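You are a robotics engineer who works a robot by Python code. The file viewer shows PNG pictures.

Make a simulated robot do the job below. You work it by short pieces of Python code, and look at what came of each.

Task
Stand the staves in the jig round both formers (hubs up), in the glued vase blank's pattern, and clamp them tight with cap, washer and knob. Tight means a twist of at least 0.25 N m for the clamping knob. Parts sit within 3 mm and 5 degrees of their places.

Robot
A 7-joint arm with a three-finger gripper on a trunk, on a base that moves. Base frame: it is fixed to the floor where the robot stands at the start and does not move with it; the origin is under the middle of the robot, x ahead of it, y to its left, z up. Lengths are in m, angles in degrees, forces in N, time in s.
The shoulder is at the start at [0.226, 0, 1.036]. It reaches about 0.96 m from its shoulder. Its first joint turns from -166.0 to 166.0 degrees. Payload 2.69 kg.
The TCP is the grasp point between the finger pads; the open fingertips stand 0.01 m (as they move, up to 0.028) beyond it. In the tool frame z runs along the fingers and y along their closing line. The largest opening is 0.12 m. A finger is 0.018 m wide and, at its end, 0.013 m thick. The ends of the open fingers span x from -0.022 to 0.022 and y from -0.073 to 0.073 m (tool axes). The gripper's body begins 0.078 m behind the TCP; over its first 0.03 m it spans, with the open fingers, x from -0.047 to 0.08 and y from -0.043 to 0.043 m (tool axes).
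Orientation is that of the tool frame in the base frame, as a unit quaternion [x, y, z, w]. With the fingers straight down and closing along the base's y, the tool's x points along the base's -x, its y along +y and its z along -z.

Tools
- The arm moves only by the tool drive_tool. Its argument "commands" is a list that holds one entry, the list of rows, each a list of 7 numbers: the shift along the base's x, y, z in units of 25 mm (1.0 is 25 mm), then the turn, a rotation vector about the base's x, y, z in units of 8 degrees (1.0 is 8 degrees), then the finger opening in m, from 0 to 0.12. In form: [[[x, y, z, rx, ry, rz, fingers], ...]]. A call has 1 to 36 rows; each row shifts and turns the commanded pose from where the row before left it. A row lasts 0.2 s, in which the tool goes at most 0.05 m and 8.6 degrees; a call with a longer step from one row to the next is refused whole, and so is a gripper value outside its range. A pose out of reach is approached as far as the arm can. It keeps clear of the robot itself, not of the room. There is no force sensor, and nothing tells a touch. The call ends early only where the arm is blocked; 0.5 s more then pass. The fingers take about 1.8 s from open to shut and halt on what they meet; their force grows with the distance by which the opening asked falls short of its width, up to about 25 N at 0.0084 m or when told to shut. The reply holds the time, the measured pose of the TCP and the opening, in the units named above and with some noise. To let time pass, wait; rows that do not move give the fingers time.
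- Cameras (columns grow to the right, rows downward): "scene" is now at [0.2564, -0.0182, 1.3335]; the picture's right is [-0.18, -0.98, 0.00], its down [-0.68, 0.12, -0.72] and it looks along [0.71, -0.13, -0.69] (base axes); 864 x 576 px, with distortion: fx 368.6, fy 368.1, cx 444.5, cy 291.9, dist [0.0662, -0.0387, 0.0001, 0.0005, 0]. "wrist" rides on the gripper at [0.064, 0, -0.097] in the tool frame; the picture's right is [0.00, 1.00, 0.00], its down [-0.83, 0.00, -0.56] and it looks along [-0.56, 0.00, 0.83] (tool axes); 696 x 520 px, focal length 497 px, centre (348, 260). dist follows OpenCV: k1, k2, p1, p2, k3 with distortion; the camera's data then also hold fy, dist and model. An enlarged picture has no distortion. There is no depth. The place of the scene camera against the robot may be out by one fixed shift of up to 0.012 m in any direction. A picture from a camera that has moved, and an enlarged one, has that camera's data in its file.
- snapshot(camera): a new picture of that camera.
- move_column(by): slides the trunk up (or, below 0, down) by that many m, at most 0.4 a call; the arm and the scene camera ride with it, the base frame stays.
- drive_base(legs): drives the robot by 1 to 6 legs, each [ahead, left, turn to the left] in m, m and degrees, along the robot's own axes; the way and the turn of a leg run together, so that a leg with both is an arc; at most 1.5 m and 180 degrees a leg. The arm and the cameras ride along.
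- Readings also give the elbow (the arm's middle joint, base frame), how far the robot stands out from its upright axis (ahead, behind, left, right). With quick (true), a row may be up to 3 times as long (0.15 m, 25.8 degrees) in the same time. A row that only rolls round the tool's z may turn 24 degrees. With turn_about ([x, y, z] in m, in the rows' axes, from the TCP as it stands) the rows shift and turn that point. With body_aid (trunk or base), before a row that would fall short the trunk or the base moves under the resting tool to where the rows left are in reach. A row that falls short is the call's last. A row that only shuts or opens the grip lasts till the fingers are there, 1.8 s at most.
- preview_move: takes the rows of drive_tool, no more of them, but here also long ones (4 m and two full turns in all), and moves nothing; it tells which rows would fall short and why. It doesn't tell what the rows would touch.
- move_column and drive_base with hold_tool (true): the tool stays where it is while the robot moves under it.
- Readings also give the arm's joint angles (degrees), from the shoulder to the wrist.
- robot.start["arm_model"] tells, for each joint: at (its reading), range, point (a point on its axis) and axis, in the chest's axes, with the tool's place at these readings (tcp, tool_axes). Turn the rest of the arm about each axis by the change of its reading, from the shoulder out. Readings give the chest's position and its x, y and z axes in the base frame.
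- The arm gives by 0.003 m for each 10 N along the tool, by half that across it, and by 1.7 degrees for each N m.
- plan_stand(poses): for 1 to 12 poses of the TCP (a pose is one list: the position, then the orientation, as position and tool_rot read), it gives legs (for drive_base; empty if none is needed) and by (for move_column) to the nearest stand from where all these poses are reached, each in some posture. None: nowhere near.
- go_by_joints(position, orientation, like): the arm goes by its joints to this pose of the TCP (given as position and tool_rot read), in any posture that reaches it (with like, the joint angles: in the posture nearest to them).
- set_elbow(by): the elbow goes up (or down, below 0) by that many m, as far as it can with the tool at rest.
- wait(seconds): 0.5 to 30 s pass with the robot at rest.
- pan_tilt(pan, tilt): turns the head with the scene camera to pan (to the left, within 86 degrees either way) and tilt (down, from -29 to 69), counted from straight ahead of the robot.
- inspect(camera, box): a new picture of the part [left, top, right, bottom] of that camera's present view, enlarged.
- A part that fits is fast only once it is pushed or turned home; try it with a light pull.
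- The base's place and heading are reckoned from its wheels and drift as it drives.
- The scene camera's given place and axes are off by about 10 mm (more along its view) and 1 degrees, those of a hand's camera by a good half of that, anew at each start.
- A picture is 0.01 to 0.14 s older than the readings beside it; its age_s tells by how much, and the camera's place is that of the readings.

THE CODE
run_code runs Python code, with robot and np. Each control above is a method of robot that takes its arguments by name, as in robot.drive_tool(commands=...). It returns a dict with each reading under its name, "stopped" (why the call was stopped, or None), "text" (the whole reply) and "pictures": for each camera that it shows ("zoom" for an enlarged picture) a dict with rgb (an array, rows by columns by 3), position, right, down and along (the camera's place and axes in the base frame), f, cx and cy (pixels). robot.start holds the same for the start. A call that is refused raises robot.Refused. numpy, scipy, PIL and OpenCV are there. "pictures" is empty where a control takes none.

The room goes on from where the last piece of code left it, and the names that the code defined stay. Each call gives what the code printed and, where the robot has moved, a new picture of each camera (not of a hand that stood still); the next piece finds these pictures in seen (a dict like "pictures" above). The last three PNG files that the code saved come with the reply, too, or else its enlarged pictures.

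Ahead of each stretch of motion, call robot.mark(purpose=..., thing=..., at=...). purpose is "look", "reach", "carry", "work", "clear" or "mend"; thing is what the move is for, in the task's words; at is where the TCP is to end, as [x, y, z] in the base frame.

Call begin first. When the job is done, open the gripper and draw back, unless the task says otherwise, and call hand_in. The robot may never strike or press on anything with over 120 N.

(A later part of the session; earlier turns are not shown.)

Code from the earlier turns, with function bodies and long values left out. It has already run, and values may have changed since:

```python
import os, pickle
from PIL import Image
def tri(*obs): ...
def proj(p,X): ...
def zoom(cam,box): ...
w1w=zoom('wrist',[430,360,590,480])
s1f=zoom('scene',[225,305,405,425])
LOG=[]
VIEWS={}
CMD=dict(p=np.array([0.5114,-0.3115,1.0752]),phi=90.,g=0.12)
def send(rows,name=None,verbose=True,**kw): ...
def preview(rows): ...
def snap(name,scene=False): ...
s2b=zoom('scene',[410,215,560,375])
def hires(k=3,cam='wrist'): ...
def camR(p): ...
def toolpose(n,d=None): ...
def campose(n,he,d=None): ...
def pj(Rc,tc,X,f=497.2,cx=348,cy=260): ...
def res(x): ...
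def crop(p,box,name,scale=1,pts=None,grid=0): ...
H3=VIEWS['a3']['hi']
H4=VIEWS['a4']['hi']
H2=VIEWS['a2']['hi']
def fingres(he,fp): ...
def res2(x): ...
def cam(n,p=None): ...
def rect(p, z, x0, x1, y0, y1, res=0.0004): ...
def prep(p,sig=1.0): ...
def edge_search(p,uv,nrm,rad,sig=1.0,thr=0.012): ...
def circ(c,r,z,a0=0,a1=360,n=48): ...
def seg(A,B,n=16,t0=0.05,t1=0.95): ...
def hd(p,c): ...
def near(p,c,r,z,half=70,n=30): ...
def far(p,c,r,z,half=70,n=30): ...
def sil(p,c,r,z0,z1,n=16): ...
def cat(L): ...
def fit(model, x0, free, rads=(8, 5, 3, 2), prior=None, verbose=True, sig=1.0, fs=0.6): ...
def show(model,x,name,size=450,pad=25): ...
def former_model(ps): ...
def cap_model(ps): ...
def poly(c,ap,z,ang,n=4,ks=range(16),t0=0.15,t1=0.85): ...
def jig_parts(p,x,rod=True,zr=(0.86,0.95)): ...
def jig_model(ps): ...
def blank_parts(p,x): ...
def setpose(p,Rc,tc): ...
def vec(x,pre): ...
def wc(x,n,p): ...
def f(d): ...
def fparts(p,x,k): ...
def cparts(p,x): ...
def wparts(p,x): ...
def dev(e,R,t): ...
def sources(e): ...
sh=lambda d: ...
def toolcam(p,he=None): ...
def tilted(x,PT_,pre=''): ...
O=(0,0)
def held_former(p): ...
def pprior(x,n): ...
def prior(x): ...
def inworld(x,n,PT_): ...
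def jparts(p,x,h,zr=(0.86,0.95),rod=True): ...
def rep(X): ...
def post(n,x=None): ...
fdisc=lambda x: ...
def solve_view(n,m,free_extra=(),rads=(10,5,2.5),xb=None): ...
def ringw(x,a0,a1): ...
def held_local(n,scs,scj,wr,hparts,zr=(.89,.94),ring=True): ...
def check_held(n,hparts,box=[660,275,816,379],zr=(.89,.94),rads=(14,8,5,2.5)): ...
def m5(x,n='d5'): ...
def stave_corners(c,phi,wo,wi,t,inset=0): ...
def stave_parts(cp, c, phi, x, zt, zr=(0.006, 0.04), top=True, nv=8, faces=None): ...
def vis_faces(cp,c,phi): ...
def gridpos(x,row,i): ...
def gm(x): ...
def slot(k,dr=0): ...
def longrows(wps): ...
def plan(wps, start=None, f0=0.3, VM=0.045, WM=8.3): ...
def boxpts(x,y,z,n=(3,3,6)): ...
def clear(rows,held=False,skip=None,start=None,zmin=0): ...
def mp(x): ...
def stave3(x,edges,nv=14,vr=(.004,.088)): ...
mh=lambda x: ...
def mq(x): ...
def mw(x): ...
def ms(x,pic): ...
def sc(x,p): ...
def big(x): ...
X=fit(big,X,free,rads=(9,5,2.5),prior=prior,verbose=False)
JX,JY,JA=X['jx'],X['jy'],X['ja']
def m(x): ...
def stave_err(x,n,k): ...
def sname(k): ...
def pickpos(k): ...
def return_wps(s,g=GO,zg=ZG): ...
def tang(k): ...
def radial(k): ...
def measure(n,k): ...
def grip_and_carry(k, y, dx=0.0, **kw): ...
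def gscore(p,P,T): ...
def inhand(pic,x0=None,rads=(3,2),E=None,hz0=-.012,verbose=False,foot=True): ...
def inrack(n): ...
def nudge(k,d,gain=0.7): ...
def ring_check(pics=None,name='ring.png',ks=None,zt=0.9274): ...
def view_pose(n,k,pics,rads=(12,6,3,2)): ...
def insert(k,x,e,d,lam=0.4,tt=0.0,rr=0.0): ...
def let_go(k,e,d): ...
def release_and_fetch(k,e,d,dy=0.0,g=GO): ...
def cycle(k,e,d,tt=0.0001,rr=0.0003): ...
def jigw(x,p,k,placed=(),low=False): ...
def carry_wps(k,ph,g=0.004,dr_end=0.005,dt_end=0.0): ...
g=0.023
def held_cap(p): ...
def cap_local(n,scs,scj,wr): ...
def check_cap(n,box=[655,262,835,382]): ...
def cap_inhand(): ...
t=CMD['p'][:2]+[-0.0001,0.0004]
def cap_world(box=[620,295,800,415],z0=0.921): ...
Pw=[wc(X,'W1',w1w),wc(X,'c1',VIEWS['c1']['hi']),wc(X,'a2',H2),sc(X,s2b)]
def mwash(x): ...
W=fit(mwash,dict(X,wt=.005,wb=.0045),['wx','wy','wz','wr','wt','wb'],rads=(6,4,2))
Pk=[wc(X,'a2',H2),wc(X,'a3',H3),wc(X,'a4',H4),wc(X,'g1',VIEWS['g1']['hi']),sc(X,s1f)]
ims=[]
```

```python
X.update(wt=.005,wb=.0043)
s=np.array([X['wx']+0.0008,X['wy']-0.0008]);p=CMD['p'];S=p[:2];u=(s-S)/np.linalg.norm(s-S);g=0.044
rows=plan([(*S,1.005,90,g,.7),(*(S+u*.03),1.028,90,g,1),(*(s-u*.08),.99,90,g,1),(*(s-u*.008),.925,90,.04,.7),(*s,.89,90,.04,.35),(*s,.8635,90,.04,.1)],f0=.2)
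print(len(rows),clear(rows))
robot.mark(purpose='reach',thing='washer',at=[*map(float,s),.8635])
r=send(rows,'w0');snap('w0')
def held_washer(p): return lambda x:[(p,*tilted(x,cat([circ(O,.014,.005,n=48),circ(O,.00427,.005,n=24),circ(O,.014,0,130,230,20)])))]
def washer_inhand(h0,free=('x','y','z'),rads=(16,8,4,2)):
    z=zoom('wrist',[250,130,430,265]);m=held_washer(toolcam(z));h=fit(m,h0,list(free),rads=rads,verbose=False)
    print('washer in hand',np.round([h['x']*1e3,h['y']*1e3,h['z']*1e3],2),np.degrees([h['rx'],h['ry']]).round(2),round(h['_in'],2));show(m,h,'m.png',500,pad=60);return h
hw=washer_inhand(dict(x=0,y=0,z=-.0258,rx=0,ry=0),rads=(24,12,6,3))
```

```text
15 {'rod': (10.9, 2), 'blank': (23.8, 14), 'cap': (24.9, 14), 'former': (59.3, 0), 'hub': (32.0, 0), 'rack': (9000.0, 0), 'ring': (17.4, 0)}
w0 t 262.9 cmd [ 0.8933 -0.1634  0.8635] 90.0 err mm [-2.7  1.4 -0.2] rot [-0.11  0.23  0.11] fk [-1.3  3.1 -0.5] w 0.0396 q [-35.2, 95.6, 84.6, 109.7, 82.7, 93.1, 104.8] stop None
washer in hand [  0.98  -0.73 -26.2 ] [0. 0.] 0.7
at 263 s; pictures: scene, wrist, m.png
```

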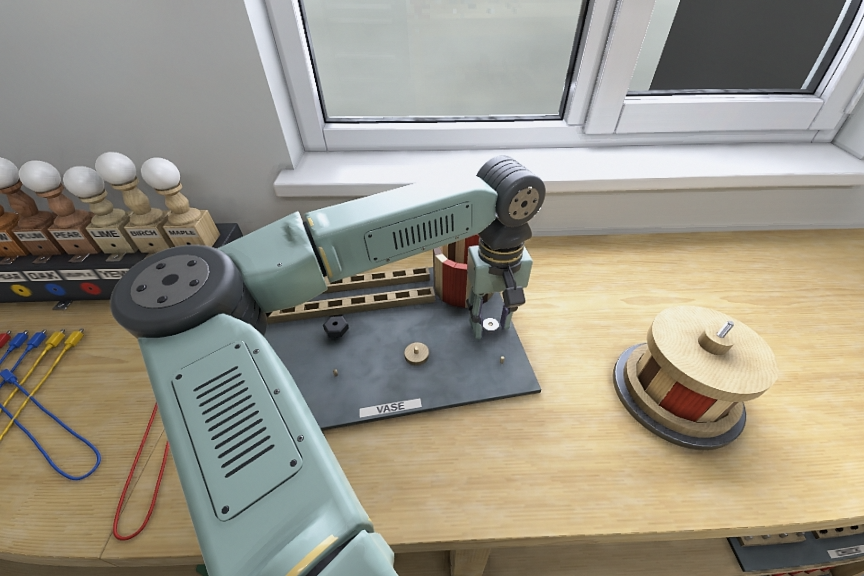

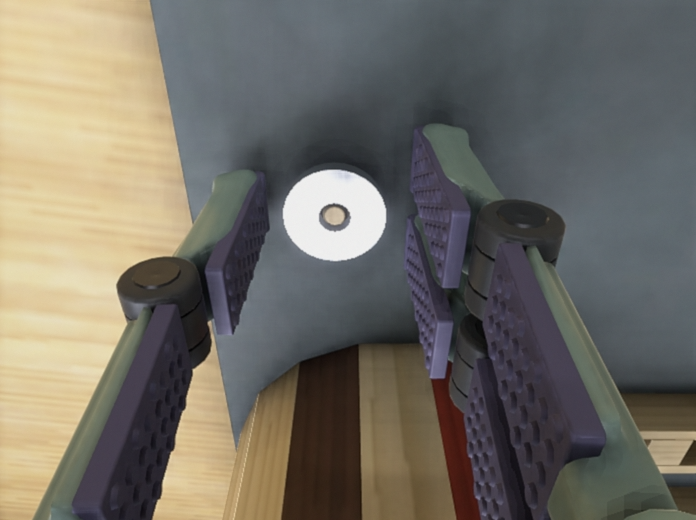

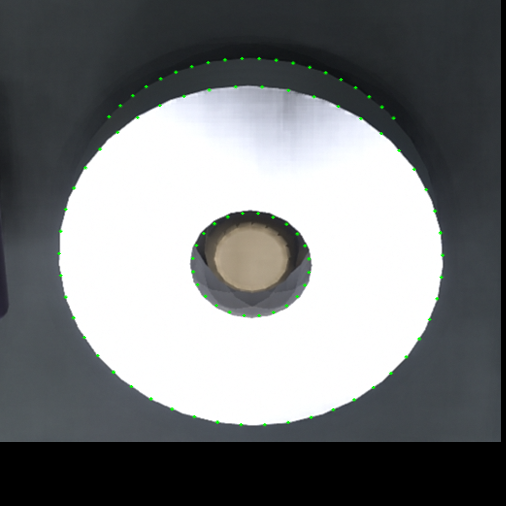

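```python
sh_=zoom('scene',[660,295,804,391])
def mh_(x):
    p=sc(x,sh_);c=(x['jx'],x['jy']);q=(x['ux'],x['uy']);p2=wc(x,'k8',VIEWS['k8']['pics']['wrist'])
    return [(p,*cat([circ(c,x['rtr'],x['rtz'],n=20),sil(p,c,x['jrr'],.962,.976,8),circ(q,.017,x['uz'],n=48),circ(q,.0719,x['uz']-.02,0,270,60)])),(p2,*cat([circ(c,x['rtr'],x['rtz'],n=20),circ(q,.017,x['uz'],110,250,20),circ(q,.0719,x['uz']-.02,95,135,16),circ(q,.0719,x['uz']-.02,225,265,16),circ(q,.0719,x['uz']-.02,-12,12,12)]))]
X.update(ux=.7293,uy=-.4077,uz=.9571);x=solve_view('k8',mh_,['ux','uy','uz'],rads=(5,3,1.5));print(x['_in'],[round(x[k],5) for k in('ux','uy','uz')],JX,JY);X.update({k:x[k] for k in('ux','uy','uz')})
g=0.022
r=send([[.0007/.025,-.0007/.025,-.0007/.025,0,0,0,0.034],[0,0,0,0,0,0,g]],'w1');assert 0.024<r['gripper_width']<0.029
hw=washer_inhand(dict(hw,x=0,y=0.0003,z=-.0255))
robot.mark(purpose='carry',thing='washer',at=[JX,JY,0.985])
S=CMD['p'][:2];T=np.array([JX+.0008-hw['x'],JY-.0004-hw['y']]);u=(T-S)/np.linalg.norm(T-S)
rows=plan([(*S,.885,90,g,.5),(*(S+u*.025),.96,90,g,1),(*(T-u*.11),1.025,90,g,1),(*(T-u*.012),1.033,90,g,.5),(*T,1.024,90,g,.2),(*T,1.012,90,g,.08)],f0=.15)
print(len(rows));r=send(rows,'w2');snap('w2',True);hw=washer_inhand(hw,('x','y','z','rx','ry'))
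```

```text
0.6798245614035088 [np.float64(0.72928), np.float64(-0.40746), np.float64(0.95734)] 0.7290084157626933 -0.40785041835258196
w1 t 263.5 cmd [ 0.894  -0.1641  0.8628] 90.0 err mm [-0.9  1.1  0.1] rot [-0.11  0.23  0.11] fk [-1.5  2.9 -0.3] w 0.0271 q [-35.0, 95.6, 84.7, 109.5, 82.7, 93.1, 104.8] stop None
washer in hand [  0.24   0.29 -25.83] [0. 0.] 0.63
15
w2 t 266.8 cmd [ 0.7296 -0.4085  1.012 ] 90.0 err mm [ 0.5  0.3 -0.3] rot [-0.11  0.23  0.23] fk [ 0.5  1.6 -2. ] w 0.0271 q [3.4, 112.9, 79.0, 95.7, 65.7, 97.7, 76.7] stop None
washer in hand [  0.4    0.33 -26.1 ] [-0.01 -0.27] 0.63
at 267 s; pictures: scene, wrist, m.png
```

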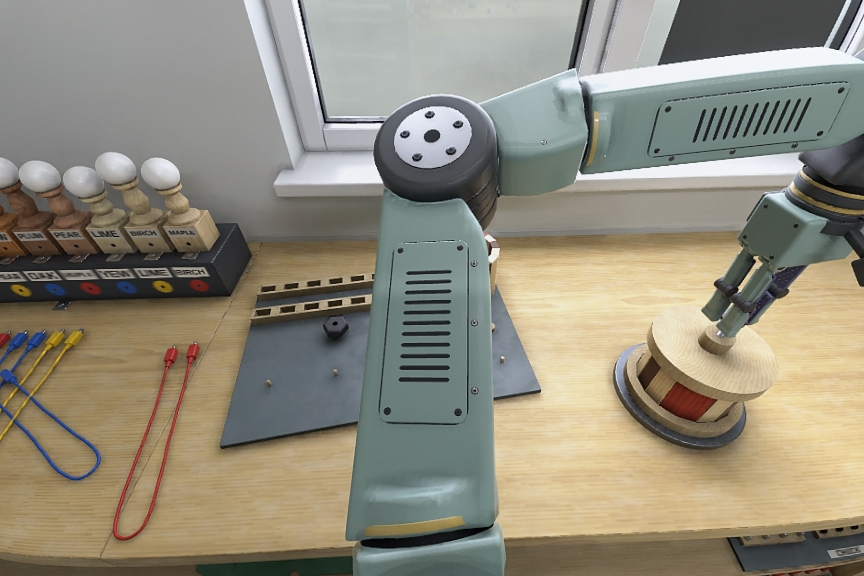

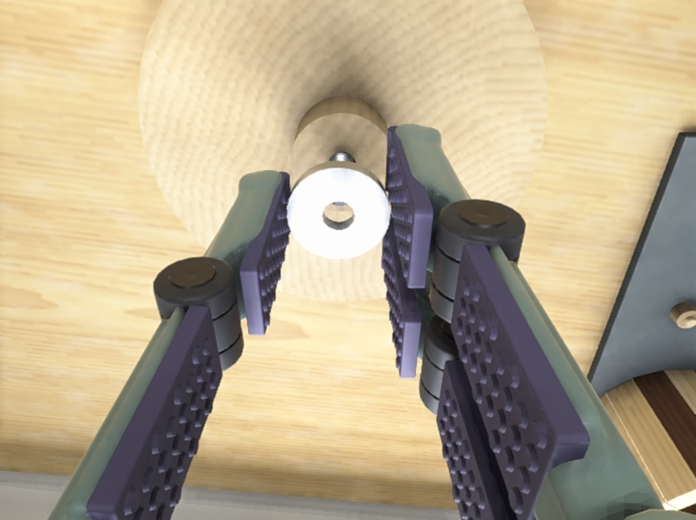

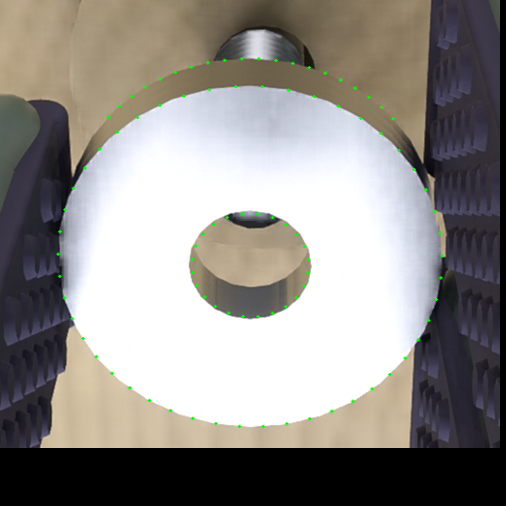

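```python
def pose_on_cap(n,rads=(12,6,3,1.5),parts=None):
    pics=[zoom('wrist',[110,0,570,345]),zoom('wrist',[250,60,430,195])];x=dict(X);d=post(n);x.update({n+'_%d'%i:d[i] for i in range(6)})
    def m(x):
        q=(x['ux'],x['uy']);p=wc(x,n,pics[0]);p2=wc(x,n,pics[1])
        return [(p,*cat([circ(q,.0719,x['uz']-.02,75,145,24),circ(q,.0719,x['uz']-.02,215,300,24),circ(q,.0719,x['uz']-.02,-12,12,14)]))]+([(p2,*cat([circ(q,.017,x['uz'],115,245,24),circ(q,.0044,x['uz'],130,230,10)]))] if parts is None else [])
    x=fit(m,x,[n+'_%d'%i for i in range(6)],rads=rads,prior=lambda y:pprior(y,n)*.6,verbose=False);show(m,x,'m2.png',500)
    print('pose',sh(vec(x,n+'_')),'readings',sh(d),round(x['_med'],2),round(x['_in'],2));return x
def held_off(n,x,h):
    y=dict(x,hx=h['x'],hy=h['y'],hz=h['z'],hrx=h['rx'],hry=h['ry']);b=inworld(y,n,tilted(y,(np.zeros((1,3)),np.zeros((1,3))),'h'))[0][0]-[JX,JY,X['rtz']]
    print('bore - rod tip mm',(b*1000).round(2));return b
x=pose_on_cap('w2');b=held_off('w2',x,hw)
```

```text
pose [ 0.64  0.2  -0.8  -0.07  0.21  0.18] readings [ 0.33  0.32 -1.15 -0.08  0.19  0.18] 0.1 0.59
bore - rod tip mm [ 1.52 -0.19  3.68]
at 267 s; pictures: m2.png
```

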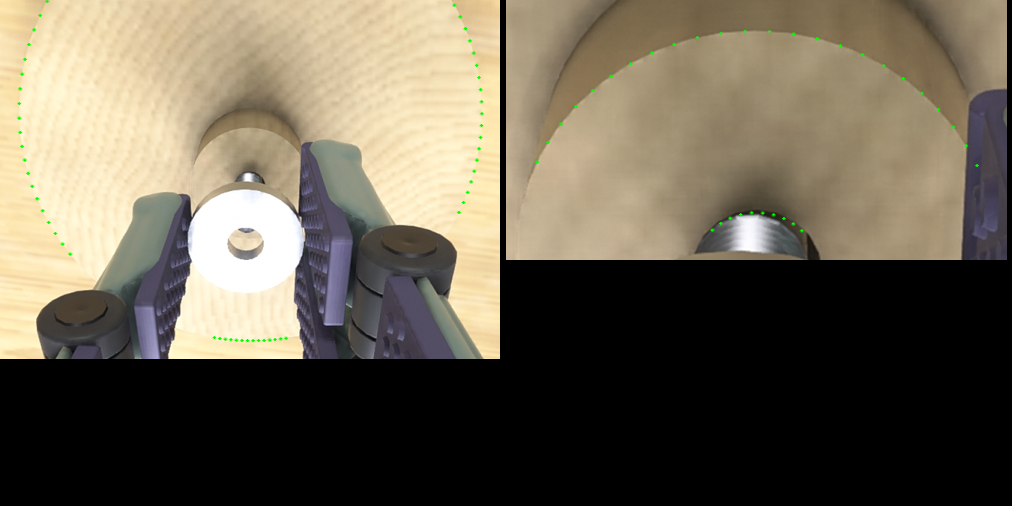

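```python
p=CMD['p'];r=send(plan([(p[0]-.0011,p[1]+.0001,p[2]-.002,90,g,.03)],f0=.03),'w3');snap('w3');x=pose_on_cap('w3');b=held_off('w3',x,hw);hw2=washer_inhand(hw,('x','y','z','rx','ry'),rads=(6,3))
```

```text
w3 t 267.5 cmd [ 0.7285 -0.4084  1.01  ] 90.0 err mm [ 1.3  0.3 -0.9] rot [-0.11  0.23  0.11] fk [ 0.2  2.  -1. ] w 0.0271 q [3.3, 112.9, 79.0, 96.1, 65.7, 97.5, 76.5] stop None
pose [ 0.21  0.48 -0.36 -0.1   0.21  0.11] readings [-0.01  0.67 -0.79 -0.11  0.19  0.11] 0.11 0.66
bore - rod tip mm [-0.02  0.18  2.12]
washer in hand [  0.35   0.33 -25.98] [ 0.02 -0.2 ] 0.59
at 268 s; pictures: scene, wrist, m2.png, m.png
```

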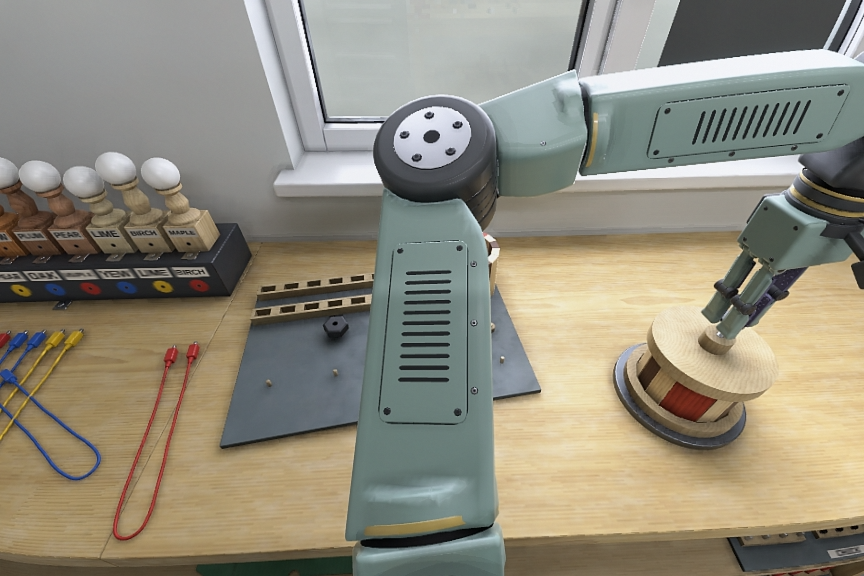

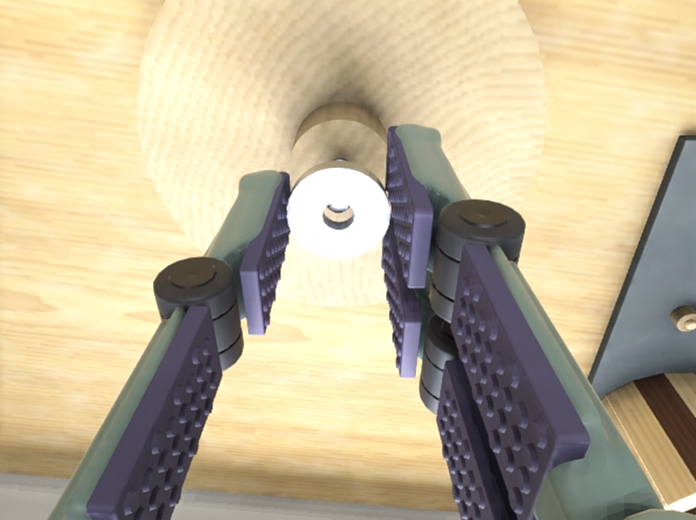

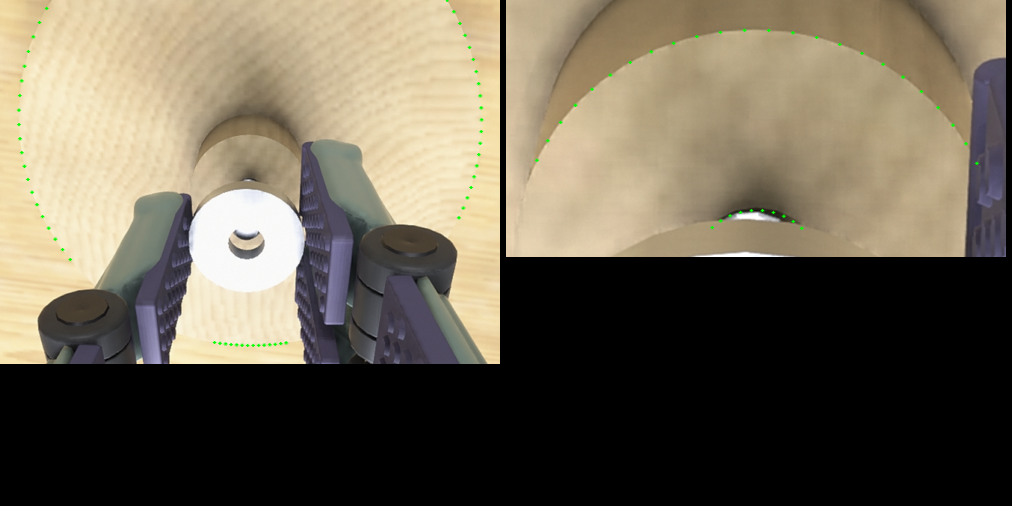

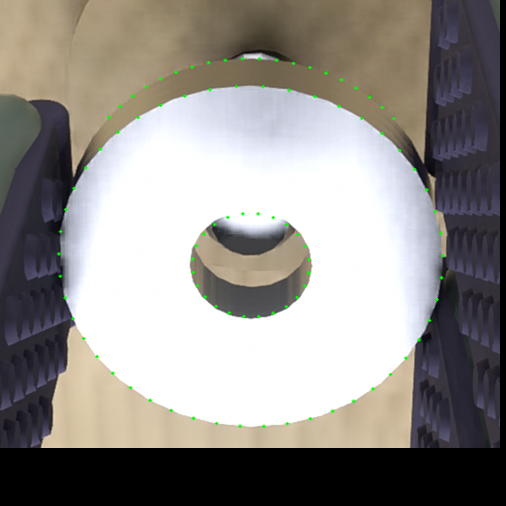

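```python
p=CMD['p'].copy();r=send(plan([(p[0]+.0001,p[1]-.0001,p[2]-.007,90,g,.07),(p[0]+.0005,p[1]-.0001,.9855,90,g,.08)],f0=.04),'w4');snap('w4');hw2=washer_inhand(hw,('x','y','z','rx','ry'),rads=(10,6,3))
if abs(hw2['z']-hw['z'])<.002:
    robot.mark(purpose='clear',thing='washer',at=[JX,JY,1.02])
    r=send([[0,0,0,0,0,0,0.038]],'w5');snap('w5');hw3=washer_inhand(dict(hw,z=hw['z']-.002),('x','y','z','rx','ry'),rads=(16,10,6,3));x=pose_on_cap('w5',parts=0);b=held_off('w5',x,hw3)
```

```text
w4 t 269.5 cmd [ 0.729  -0.4085  0.9855] 90.0 err mm [-0.4  2.2  2.5] rot [-0.11  0.23  0.23] fk [-0.6  2.4  0.3] w 0.0271 q [3.0, 111.3, 80.6, 98.1, 67.3, 95.6, 75.7] stop None
washer in hand [  0.38   0.32 -26.07] [ 0.01 -0.29] 0.68
w5 t 270.3 cmd [ 0.729  -0.4085  0.9855] 90.0 err mm [-1.3  0.3  1.3] rot [-0.11  0.23  0.23] fk [-0.9  2.1 -0.5] w 0.0383 q [3.0, 111.2, 80.6, 98.2, 67.4, 95.5, 75.6] stop None
washer in hand [  0.57  -0.15 -28.57] [ 0.13 -0.16] 0.6
pose [-0.72  0.86  0.22 -0.11  0.17  0.18] readings [-0.88  0.62 -0.03 -0.11  0.17  0.18] 0.14 0.18
bore - rod tip mm [ -0.26  -0.04 -24.28]
at 270 s; pictures: scene, wrist, m.png, m2.png
```

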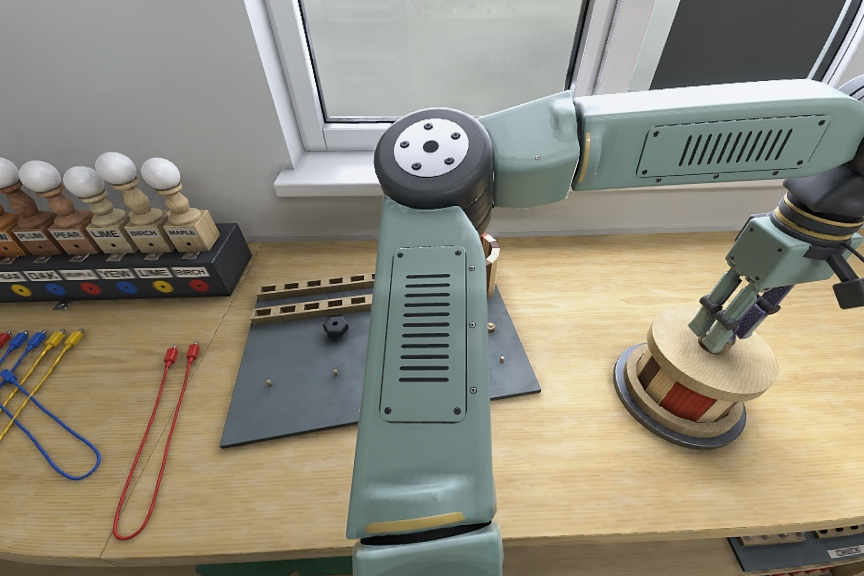

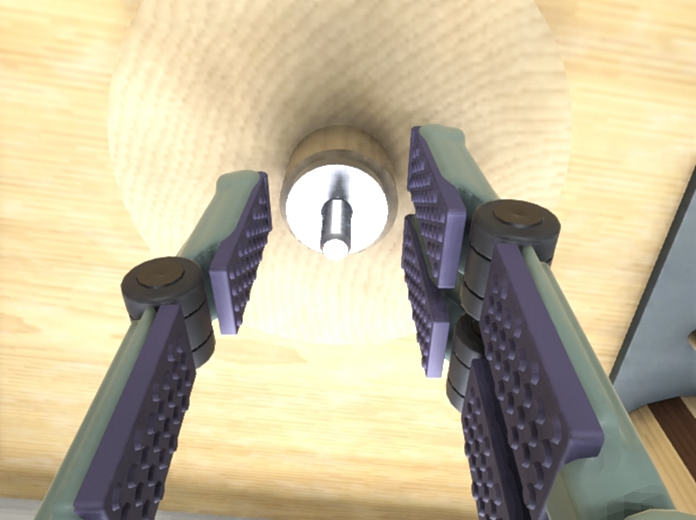

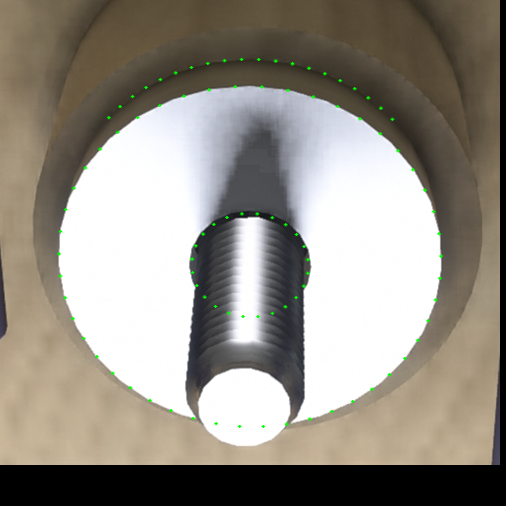

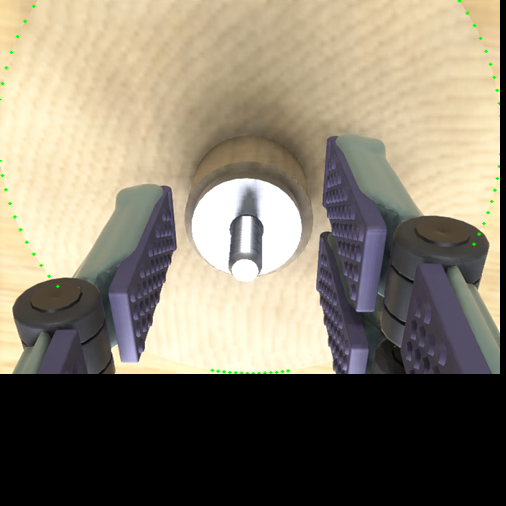

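```python
def hexe(c,ap,z,ang,ks,n=8):
    R=ap/np.cos(np.pi/6);L=[]
    for k in ks:
        a=np.radians(ang+60*k-30);b=a+np.pi/3;L.append(seg([c[0]+R*np.cos(a),c[1]+R*np.sin(a),z],[c[0]+R*np.cos(b),c[1]+R*np.sin(b),z],n,.15,.85))
    return cat(L)
kb=tri((Pk[0],445*3,414*3),(Pk[1],222*3,287*3),(Pk[2],111*3,145*3),(Pk[4],522,87));print(kb)
Image.fromarray(np.clip(np.hstack([rect(p,kb[0][2]-.002,.90,.965,.068,.133,0.00015) for p in (Pk[2],Pk[1],Pk[4])])*1.8,0,255).astype(np.uint8)).save('r.png')
```

```text
(array([0.9325, 0.1012, 0.8528]), [0.0008, 0.0004, 0.0002, 0.0004])
at 270 s; pictures: r.png
```

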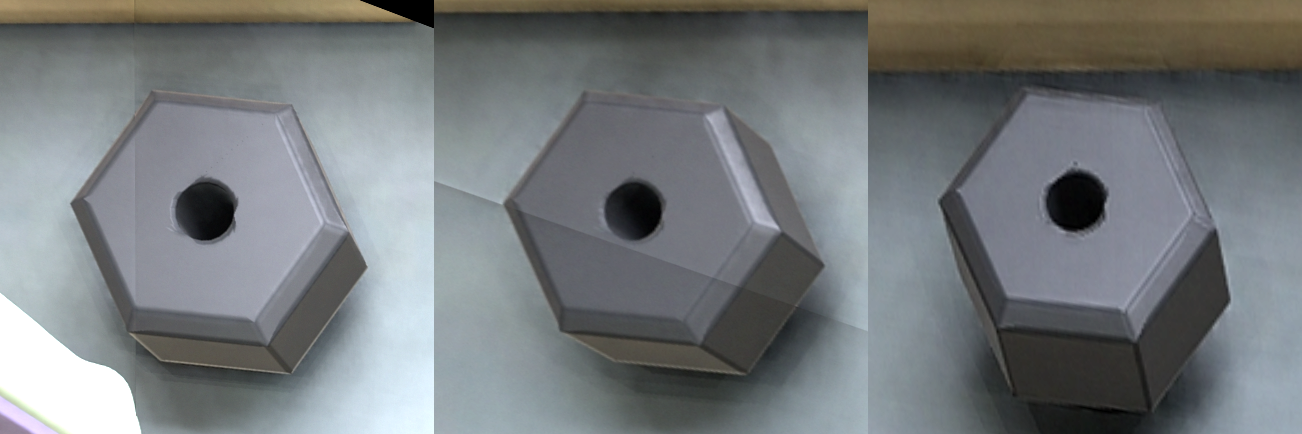

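```python
def knob_parts(x,cp,c,ang,z0=0):
    facing=[k for k in range(6) if np.array([np.cos(np.radians(ang+60*k)),np.sin(np.radians(ang+60*k))])@(cp[:2]-c)>0.018+0.012]
    return facing
KF=[knob_parts(None,p['position'],np.array([.9325,.1012]),-5.7) for p in Pk];print(KF)
def mk(x):
    c=(x['x'],x['y']);o=[]
    for i,(p,f) in enumerate(zip(Pk,KF)):
        L=[circ(c,x['rb'],x['zt'],n=16),hexe(c,x['ap'],x['zt']-x['ch'],x['a'],f+[k for k in range(6) if k not in f and (k+3)%6 not in f]),hexe(c,x['ap']-x['ch'],x['zt'],x['a'],f),hexe(c,x['ap'],x['zb'],x['a'],f)]
        if i in(0,4):L.append(near(p,c,x['rs'],.8276,30,10))
        o.append((p,*cat(L)))
    return o
KN=fit(mk,dict(x=.9325,y=.1012,zt=.8528,ch=.002,ap=.018,a=-5.7,zb=.8385,rb=.0044,rs=.011),['x','y','zt','ch','ap','a','zb','rb','rs'],rads=(8,5,3,2));show(mk,KN,'m.png',400)
```

```text
[[3, 4, 5], [3, 4, 5], [3, 4], [3, 4], [2, 3, 4]]
n 299 of 444 med|r| 0.39 {'x': 0.93164, 'y': 0.10116, 'zt': 0.85449, 'ch': 0.00248, 'ap': 0.01794, 'a': -5.79468, 'zb': 0.83978, 'rb': 0.00435, 'rs': 0.00847}
at 270 s; pictures: m.png
```

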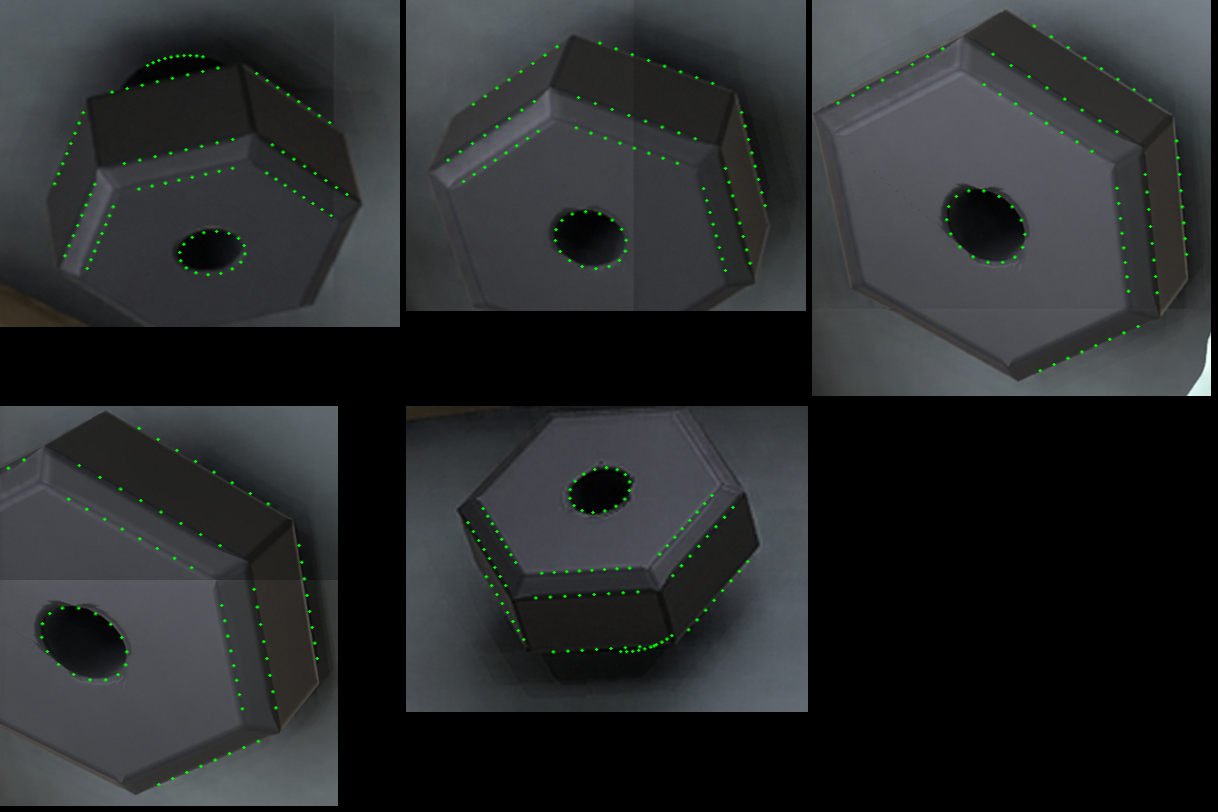

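```python
PHK=180+KN['a'];s=np.array([KN['x']+0.0008,KN['y']-0.0012]);p=CMD['p'];S=p[:2];u=(s-S)/np.linalg.norm(s-S);g=0.047
rows=plan([(*S,1.01,90,.04,.7),(*(S+u*.035),1.03,95,.042,1),(*(s-u*.14),.995,PHK-18,g,1),(*(s-u*.012),.925,PHK,g,.7),(*s,.893,PHK,g,.35),(*s,.8655,PHK,g,.1)],f0=.2)
print(len(rows),clear(rows))
robot.mark(purpose='reach',thing='knob',at=[*map(float,s),.8655])
r=send(rows,'n0');snap('n0')
KH=0.0266
def held_knob(p):
    def m(x):
        a=90+x['a']
        return [(p,*tilted(x,cat([circ(O,.00435,KH,n=20),hexe(O,.018,KH-.0023,a,[0,1,2,3],10),hexe(O,.018,.0122,a,[1,2],10),hexe(O,.018-.0023,KH,a,[1,2],8),hexe(O,.018,KH-.0023,a,[4,5],8)])))]
    return m
def knob_inhand(h0,free=('x','y','z','a'),rads=(16,8,4,2),name='m.png',verbose=True):
    z=zoom('wrist',[225,120,455,305]);m=held_knob(toolcam(z));h=fit(m,h0,list(free),rads=rads,verbose=False)
    if verbose:print('knob in hand',np.round([h['x']*1e3,h['y']*1e3,h['z']*1e3],2),'yaw',round(h['a'],2),np.degrees([h['rx'],h['ry']]).round(2),round(h['_in'],2))
    show(m,h,name,500,pad=50);return h
hk=knob_inhand(dict(x=0,y=0,z=-.0378,a=0.,rx=0,ry=0),rads=(24,12,6,3))
```

```text
20 {'rod': (12.6, 1), 'blank': (85.4, 10), 'cap': (40.3, 19), 'former': (77.9, 0), 'hub': (50.0, 0), 'rack': (9000.0, 0), 'ring': (36.2, 0)}
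n0 t 274.7 cmd [0.9324 0.1    0.8655] 174.2 err mm [-1.8 -0.2 -0.7] rot [ 0.17  0.15 -0.28] fk [-2.2  1.7 -1.4] w 0.047 q [-65.2, 98.7, 87.2, 105.5, 81.0, 90.5, 55.4] stop None
knob in hand [  1.42  -1.33 -37.18] yaw 0.14 [0. 0.] 0.46
at 275 s; pictures: scene, wrist, m.png
```

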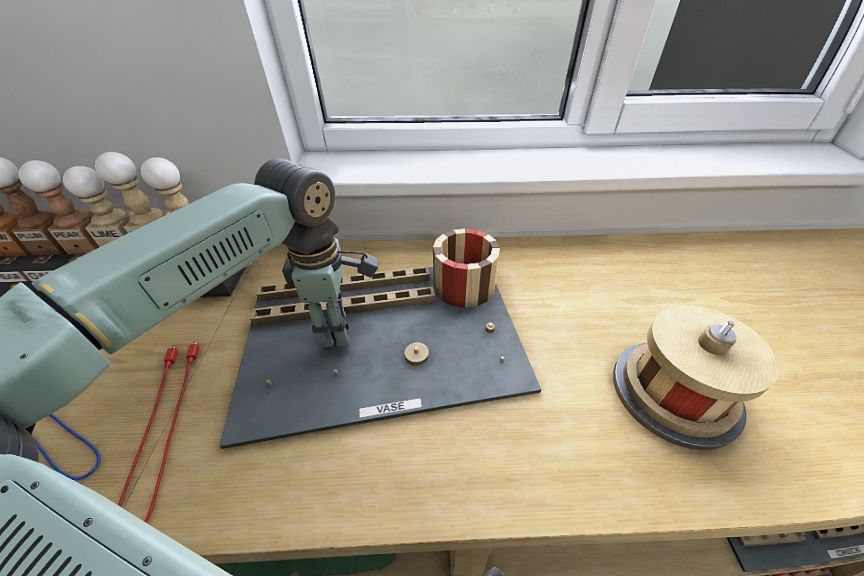

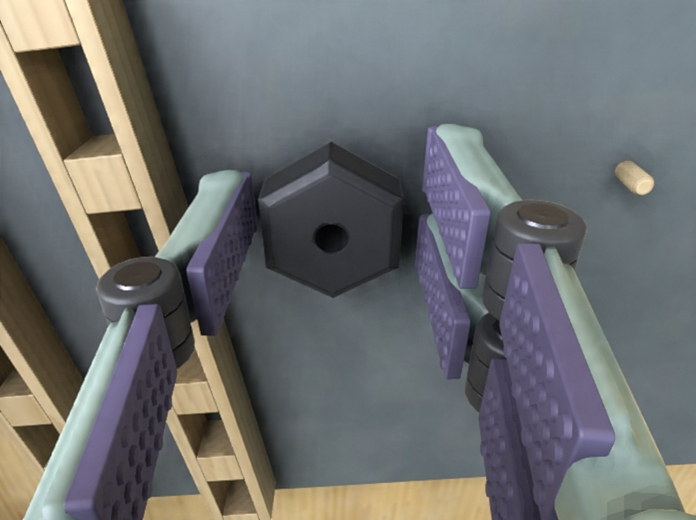

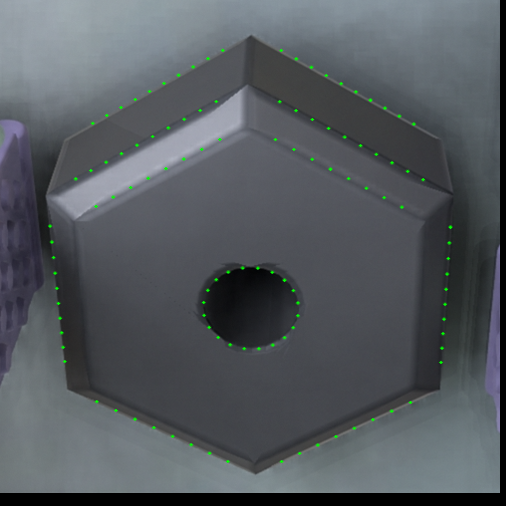

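```python
def v2w(h,ph): a=np.radians(ph-90);return np.array([[np.cos(a),-np.sin(a)],[np.sin(a),np.cos(a)]])@np.array([h['x'],h['y']])
c=v2w(hk,PHK)*0.9;g=0.02
r=send([[c[0]/.025,c[1]/.025,0,0,0,0,0.042],[0,0,0,0,0,0,g]],'n1');assert 0.033<r['gripper_width']<0.038
hk=knob_inhand(dict(hk,x=0.0002,y=0.0001))
```

```text
n1 t 275.6 cmd [0.9338 0.1011 0.8655] 174.2 err mm [-1.   1.  -0.8] rot [ 0.16 -0.01 -0.21] fk [-1.4  2.2 -0.9] w 0.0367 q [-65.1, 98.7, 87.2, 105.0, 81.0, 90.5, 55.7] stop None
knob in hand [ -0.28  -0.03 -37.94] yaw 0.2 [0. 0.] 0.41
at 276 s; pictures: scene, wrist, m.png
```

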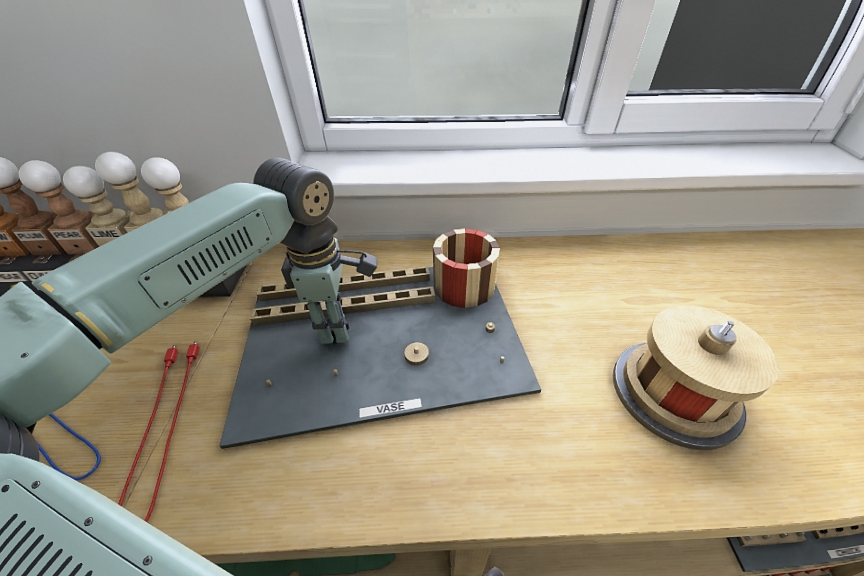

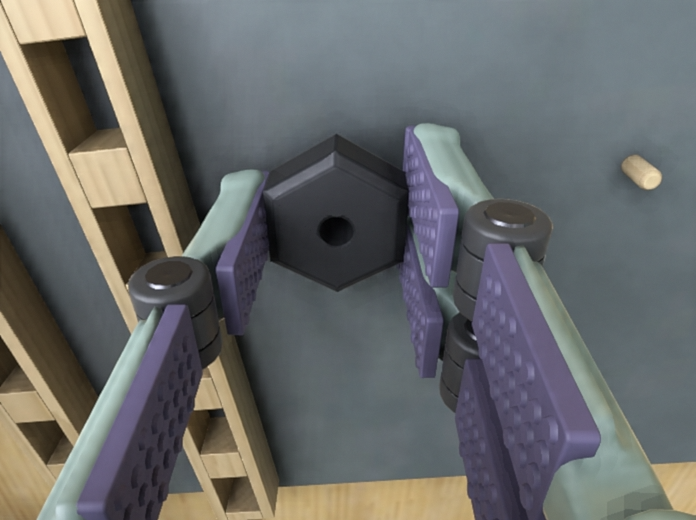

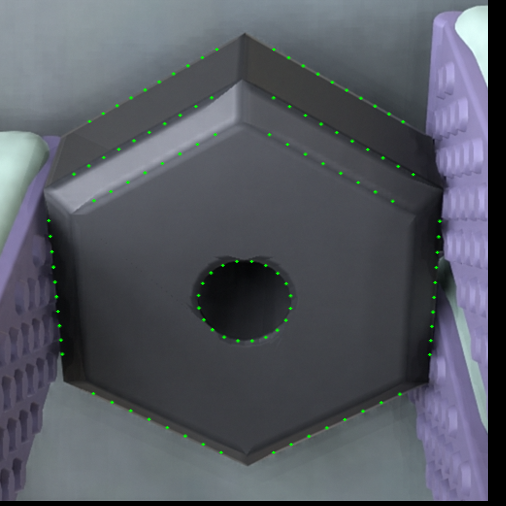

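```python
def pose_on_cap(n,rads=(12,6,3,1.5),hub=True):
    pics=[zoom('wrist',[90,0,600,380]),zoom('wrist',[250,50,430,185])];x=dict(X);d=post(n);x.update({n+'_%d'%i:d[i] for i in range(6)});o=VIEWS[n]['phi']-90
    def m(x):
        q=(x['ux'],x['uy']);p=wc(x,n,pics[0]);p2=wc(x,n,pics[1]);C=lambda r,z,a,b,k:circ(q,r,z,a+o,b+o,k)
        return [(p,*cat([C(.0719,x['uz']-.02,75,145,24),C(.0719,x['uz']-.02,215,300,24),C(.0719,x['uz']-.02,-12,12,14)]))]+([(p2,*cat([C(.017,x['uz'],125,235,24),C(.017,x['uz']-.02,125,235,16)]))] if hub else [])
    x=fit(m,x,[n+'_%d'%i for i in range(6)],rads=rads,prior=lambda y:pprior(y,n)*.6,verbose=False);show(m,x,'m2.png',500)
    print('pose',sh(vec(x,n+'_')),'readings',sh(d),round(x['_med'],2),round(x['_in'],2));return x
PH0=322.;robot.mark(purpose='carry',thing='knob',at=[JX,JY,1.015])
S=CMD['p'][:2];T=np.array([JX+.0006,JY-.0007])-v2w(hk,PH0);u=(T-S)/np.linalg.norm(T-S);dph=PH0-PHK
rows=plan([(*S,.887,PHK,g,.5),(*(S+u*.03),.96,PHK+.1*dph,g,1),(*(T-u*.16),1.035,PHK+.72*dph,g,1),(*(T-u*.012),1.045,PHK+.99*dph,g,.5),(*T,1.036,PH0,g,.2),(*T,1.0245,PH0,g,.08)],f0=.15)
print(len(rows));preview(rows);r=send(rows,'n2');snap('n2',True);hk=knob_inhand(hk,('x','y','z','a','rx','ry'),rads=(8,4,2))
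x=pose_on_cap('n2');b=held_off('n2',x,hk)
Image.fromarray(zoom('scene',[660,270,804,366])['rgb']).save('s.png')
```

```text
26
every row is in reach
n2 t 281.2 cmd [ 0.7295 -0.4088  1.0245] 322.0 err mm [-0.4 -0.4 -2.3] rot [-0.16 -0.2  -0.2 ] fk [ 0.5  1.6 -2.2] w 0.0367 q [3.1, 116.7, 80.6, 94.7, 62.7, 96.2, -153.4] stop None
knob in hand [ -0.23   0.05 -37.69] yaw -0.26 [-0.04 -0.76] 0.54
pose [-0.06  0.03 -1.2  -0.11 -0.22 -0.19] readings [-0.31 -0.34 -1.49 -0.13 -0.19 -0.19] 0.15 0.65
bore - rod tip mm [ 0.72 -0.83  4.19]
at 281 s; pictures: scene, wrist, m.png, m2.png, s.png
```

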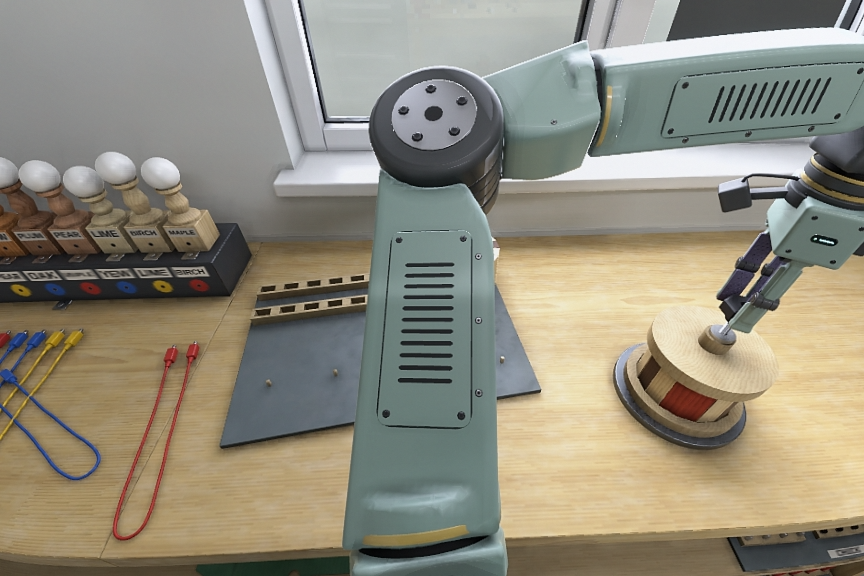

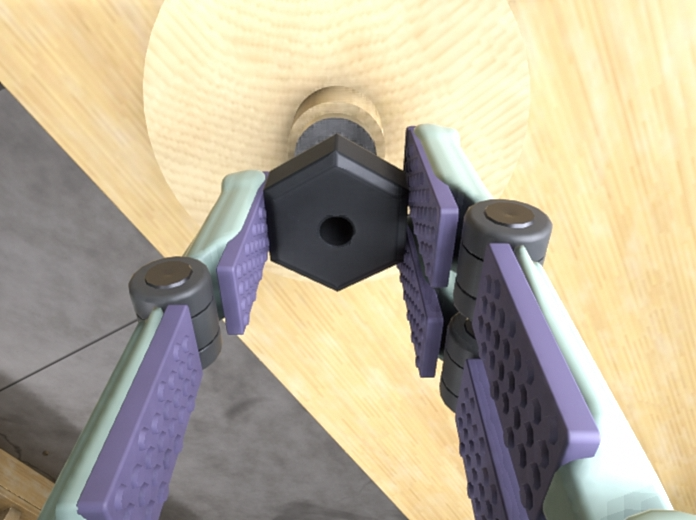

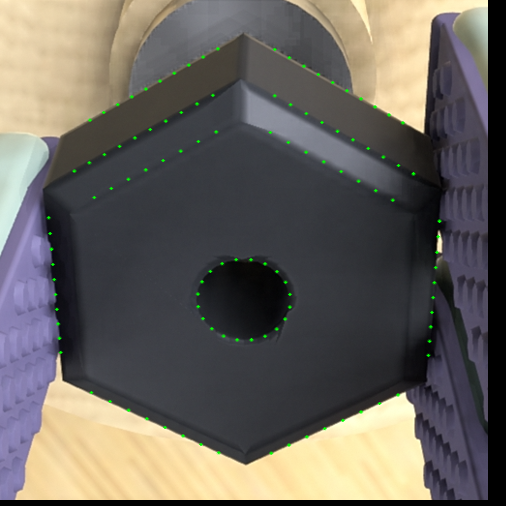

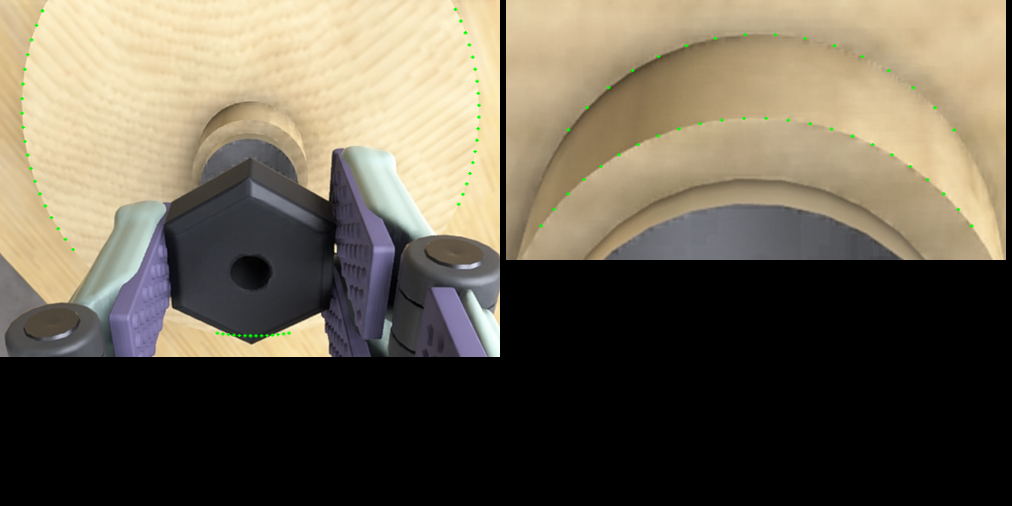

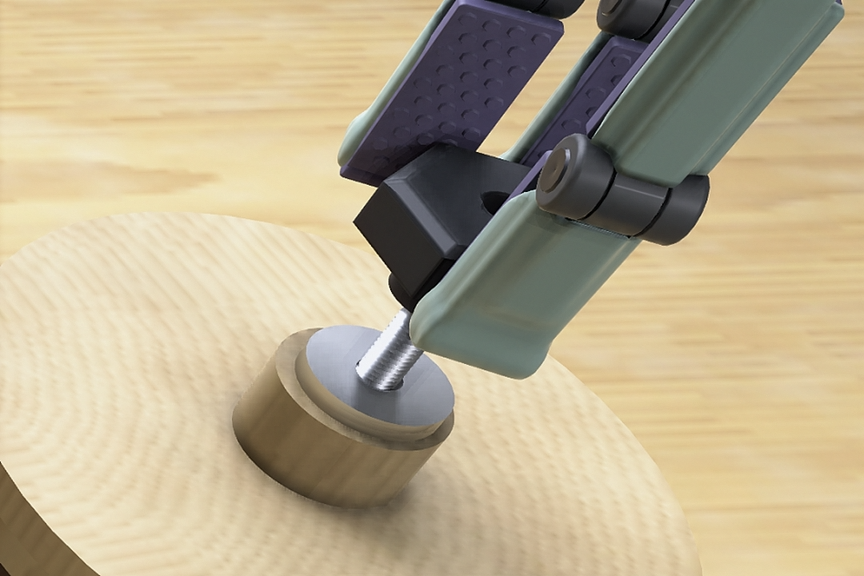

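```python
hk=knob_inhand(dict(hk,rx=0,ry=0),('x','y','z','a'),rads=(6,3,2));hk0=dict(hk)
def kstate(n,hub=True):
    snap(n);h=knob_inhand(hk0,('x','y','z','a'),rads=(10,6,3,2));x=pose_on_cap(n,hub=hub);b=held_off(n,x,h);return h,x,b
p=CMD['p'].copy();t=p[:2]+[-.0006,.0006]
r=send(plan([(*t,p[2]-.002,PH0,g,.03),(*t,p[2]-.008,PH0,g,.05)],f0=.03),'n3');h,x,b=kstate('n3')
```

```text
knob in hand [ -0.65   0.02 -37.36] yaw -0.04 [0. 0.] 0.44
n3 t 282.7 cmd [ 0.7289 -0.4082  1.0165] 322.0 err mm [-0.7 -0.1 -0.3] rot [-0.21 -0.1  -0.2 ] fk [ 0.   1.9 -1.6] w 0.0367 q [2.8, 116.3, 81.0, 95.7, 63.0, 95.4, -153.8] stop None
knob in hand [ -0.8    0.02 -37.15] yaw 0.36 [0. 0.] 0.44
pose [-0.37  0.2  -0.63 -0.13 -0.17 -0.2 ] readings [-0.4  -0.06 -0.75 -0.15 -0.14 -0.2 ] 0.15 0.58
bore - rod tip mm [ 0.1   0.39 -2.71]
at 283 s; pictures: scene, wrist, m.png, m2.png
```

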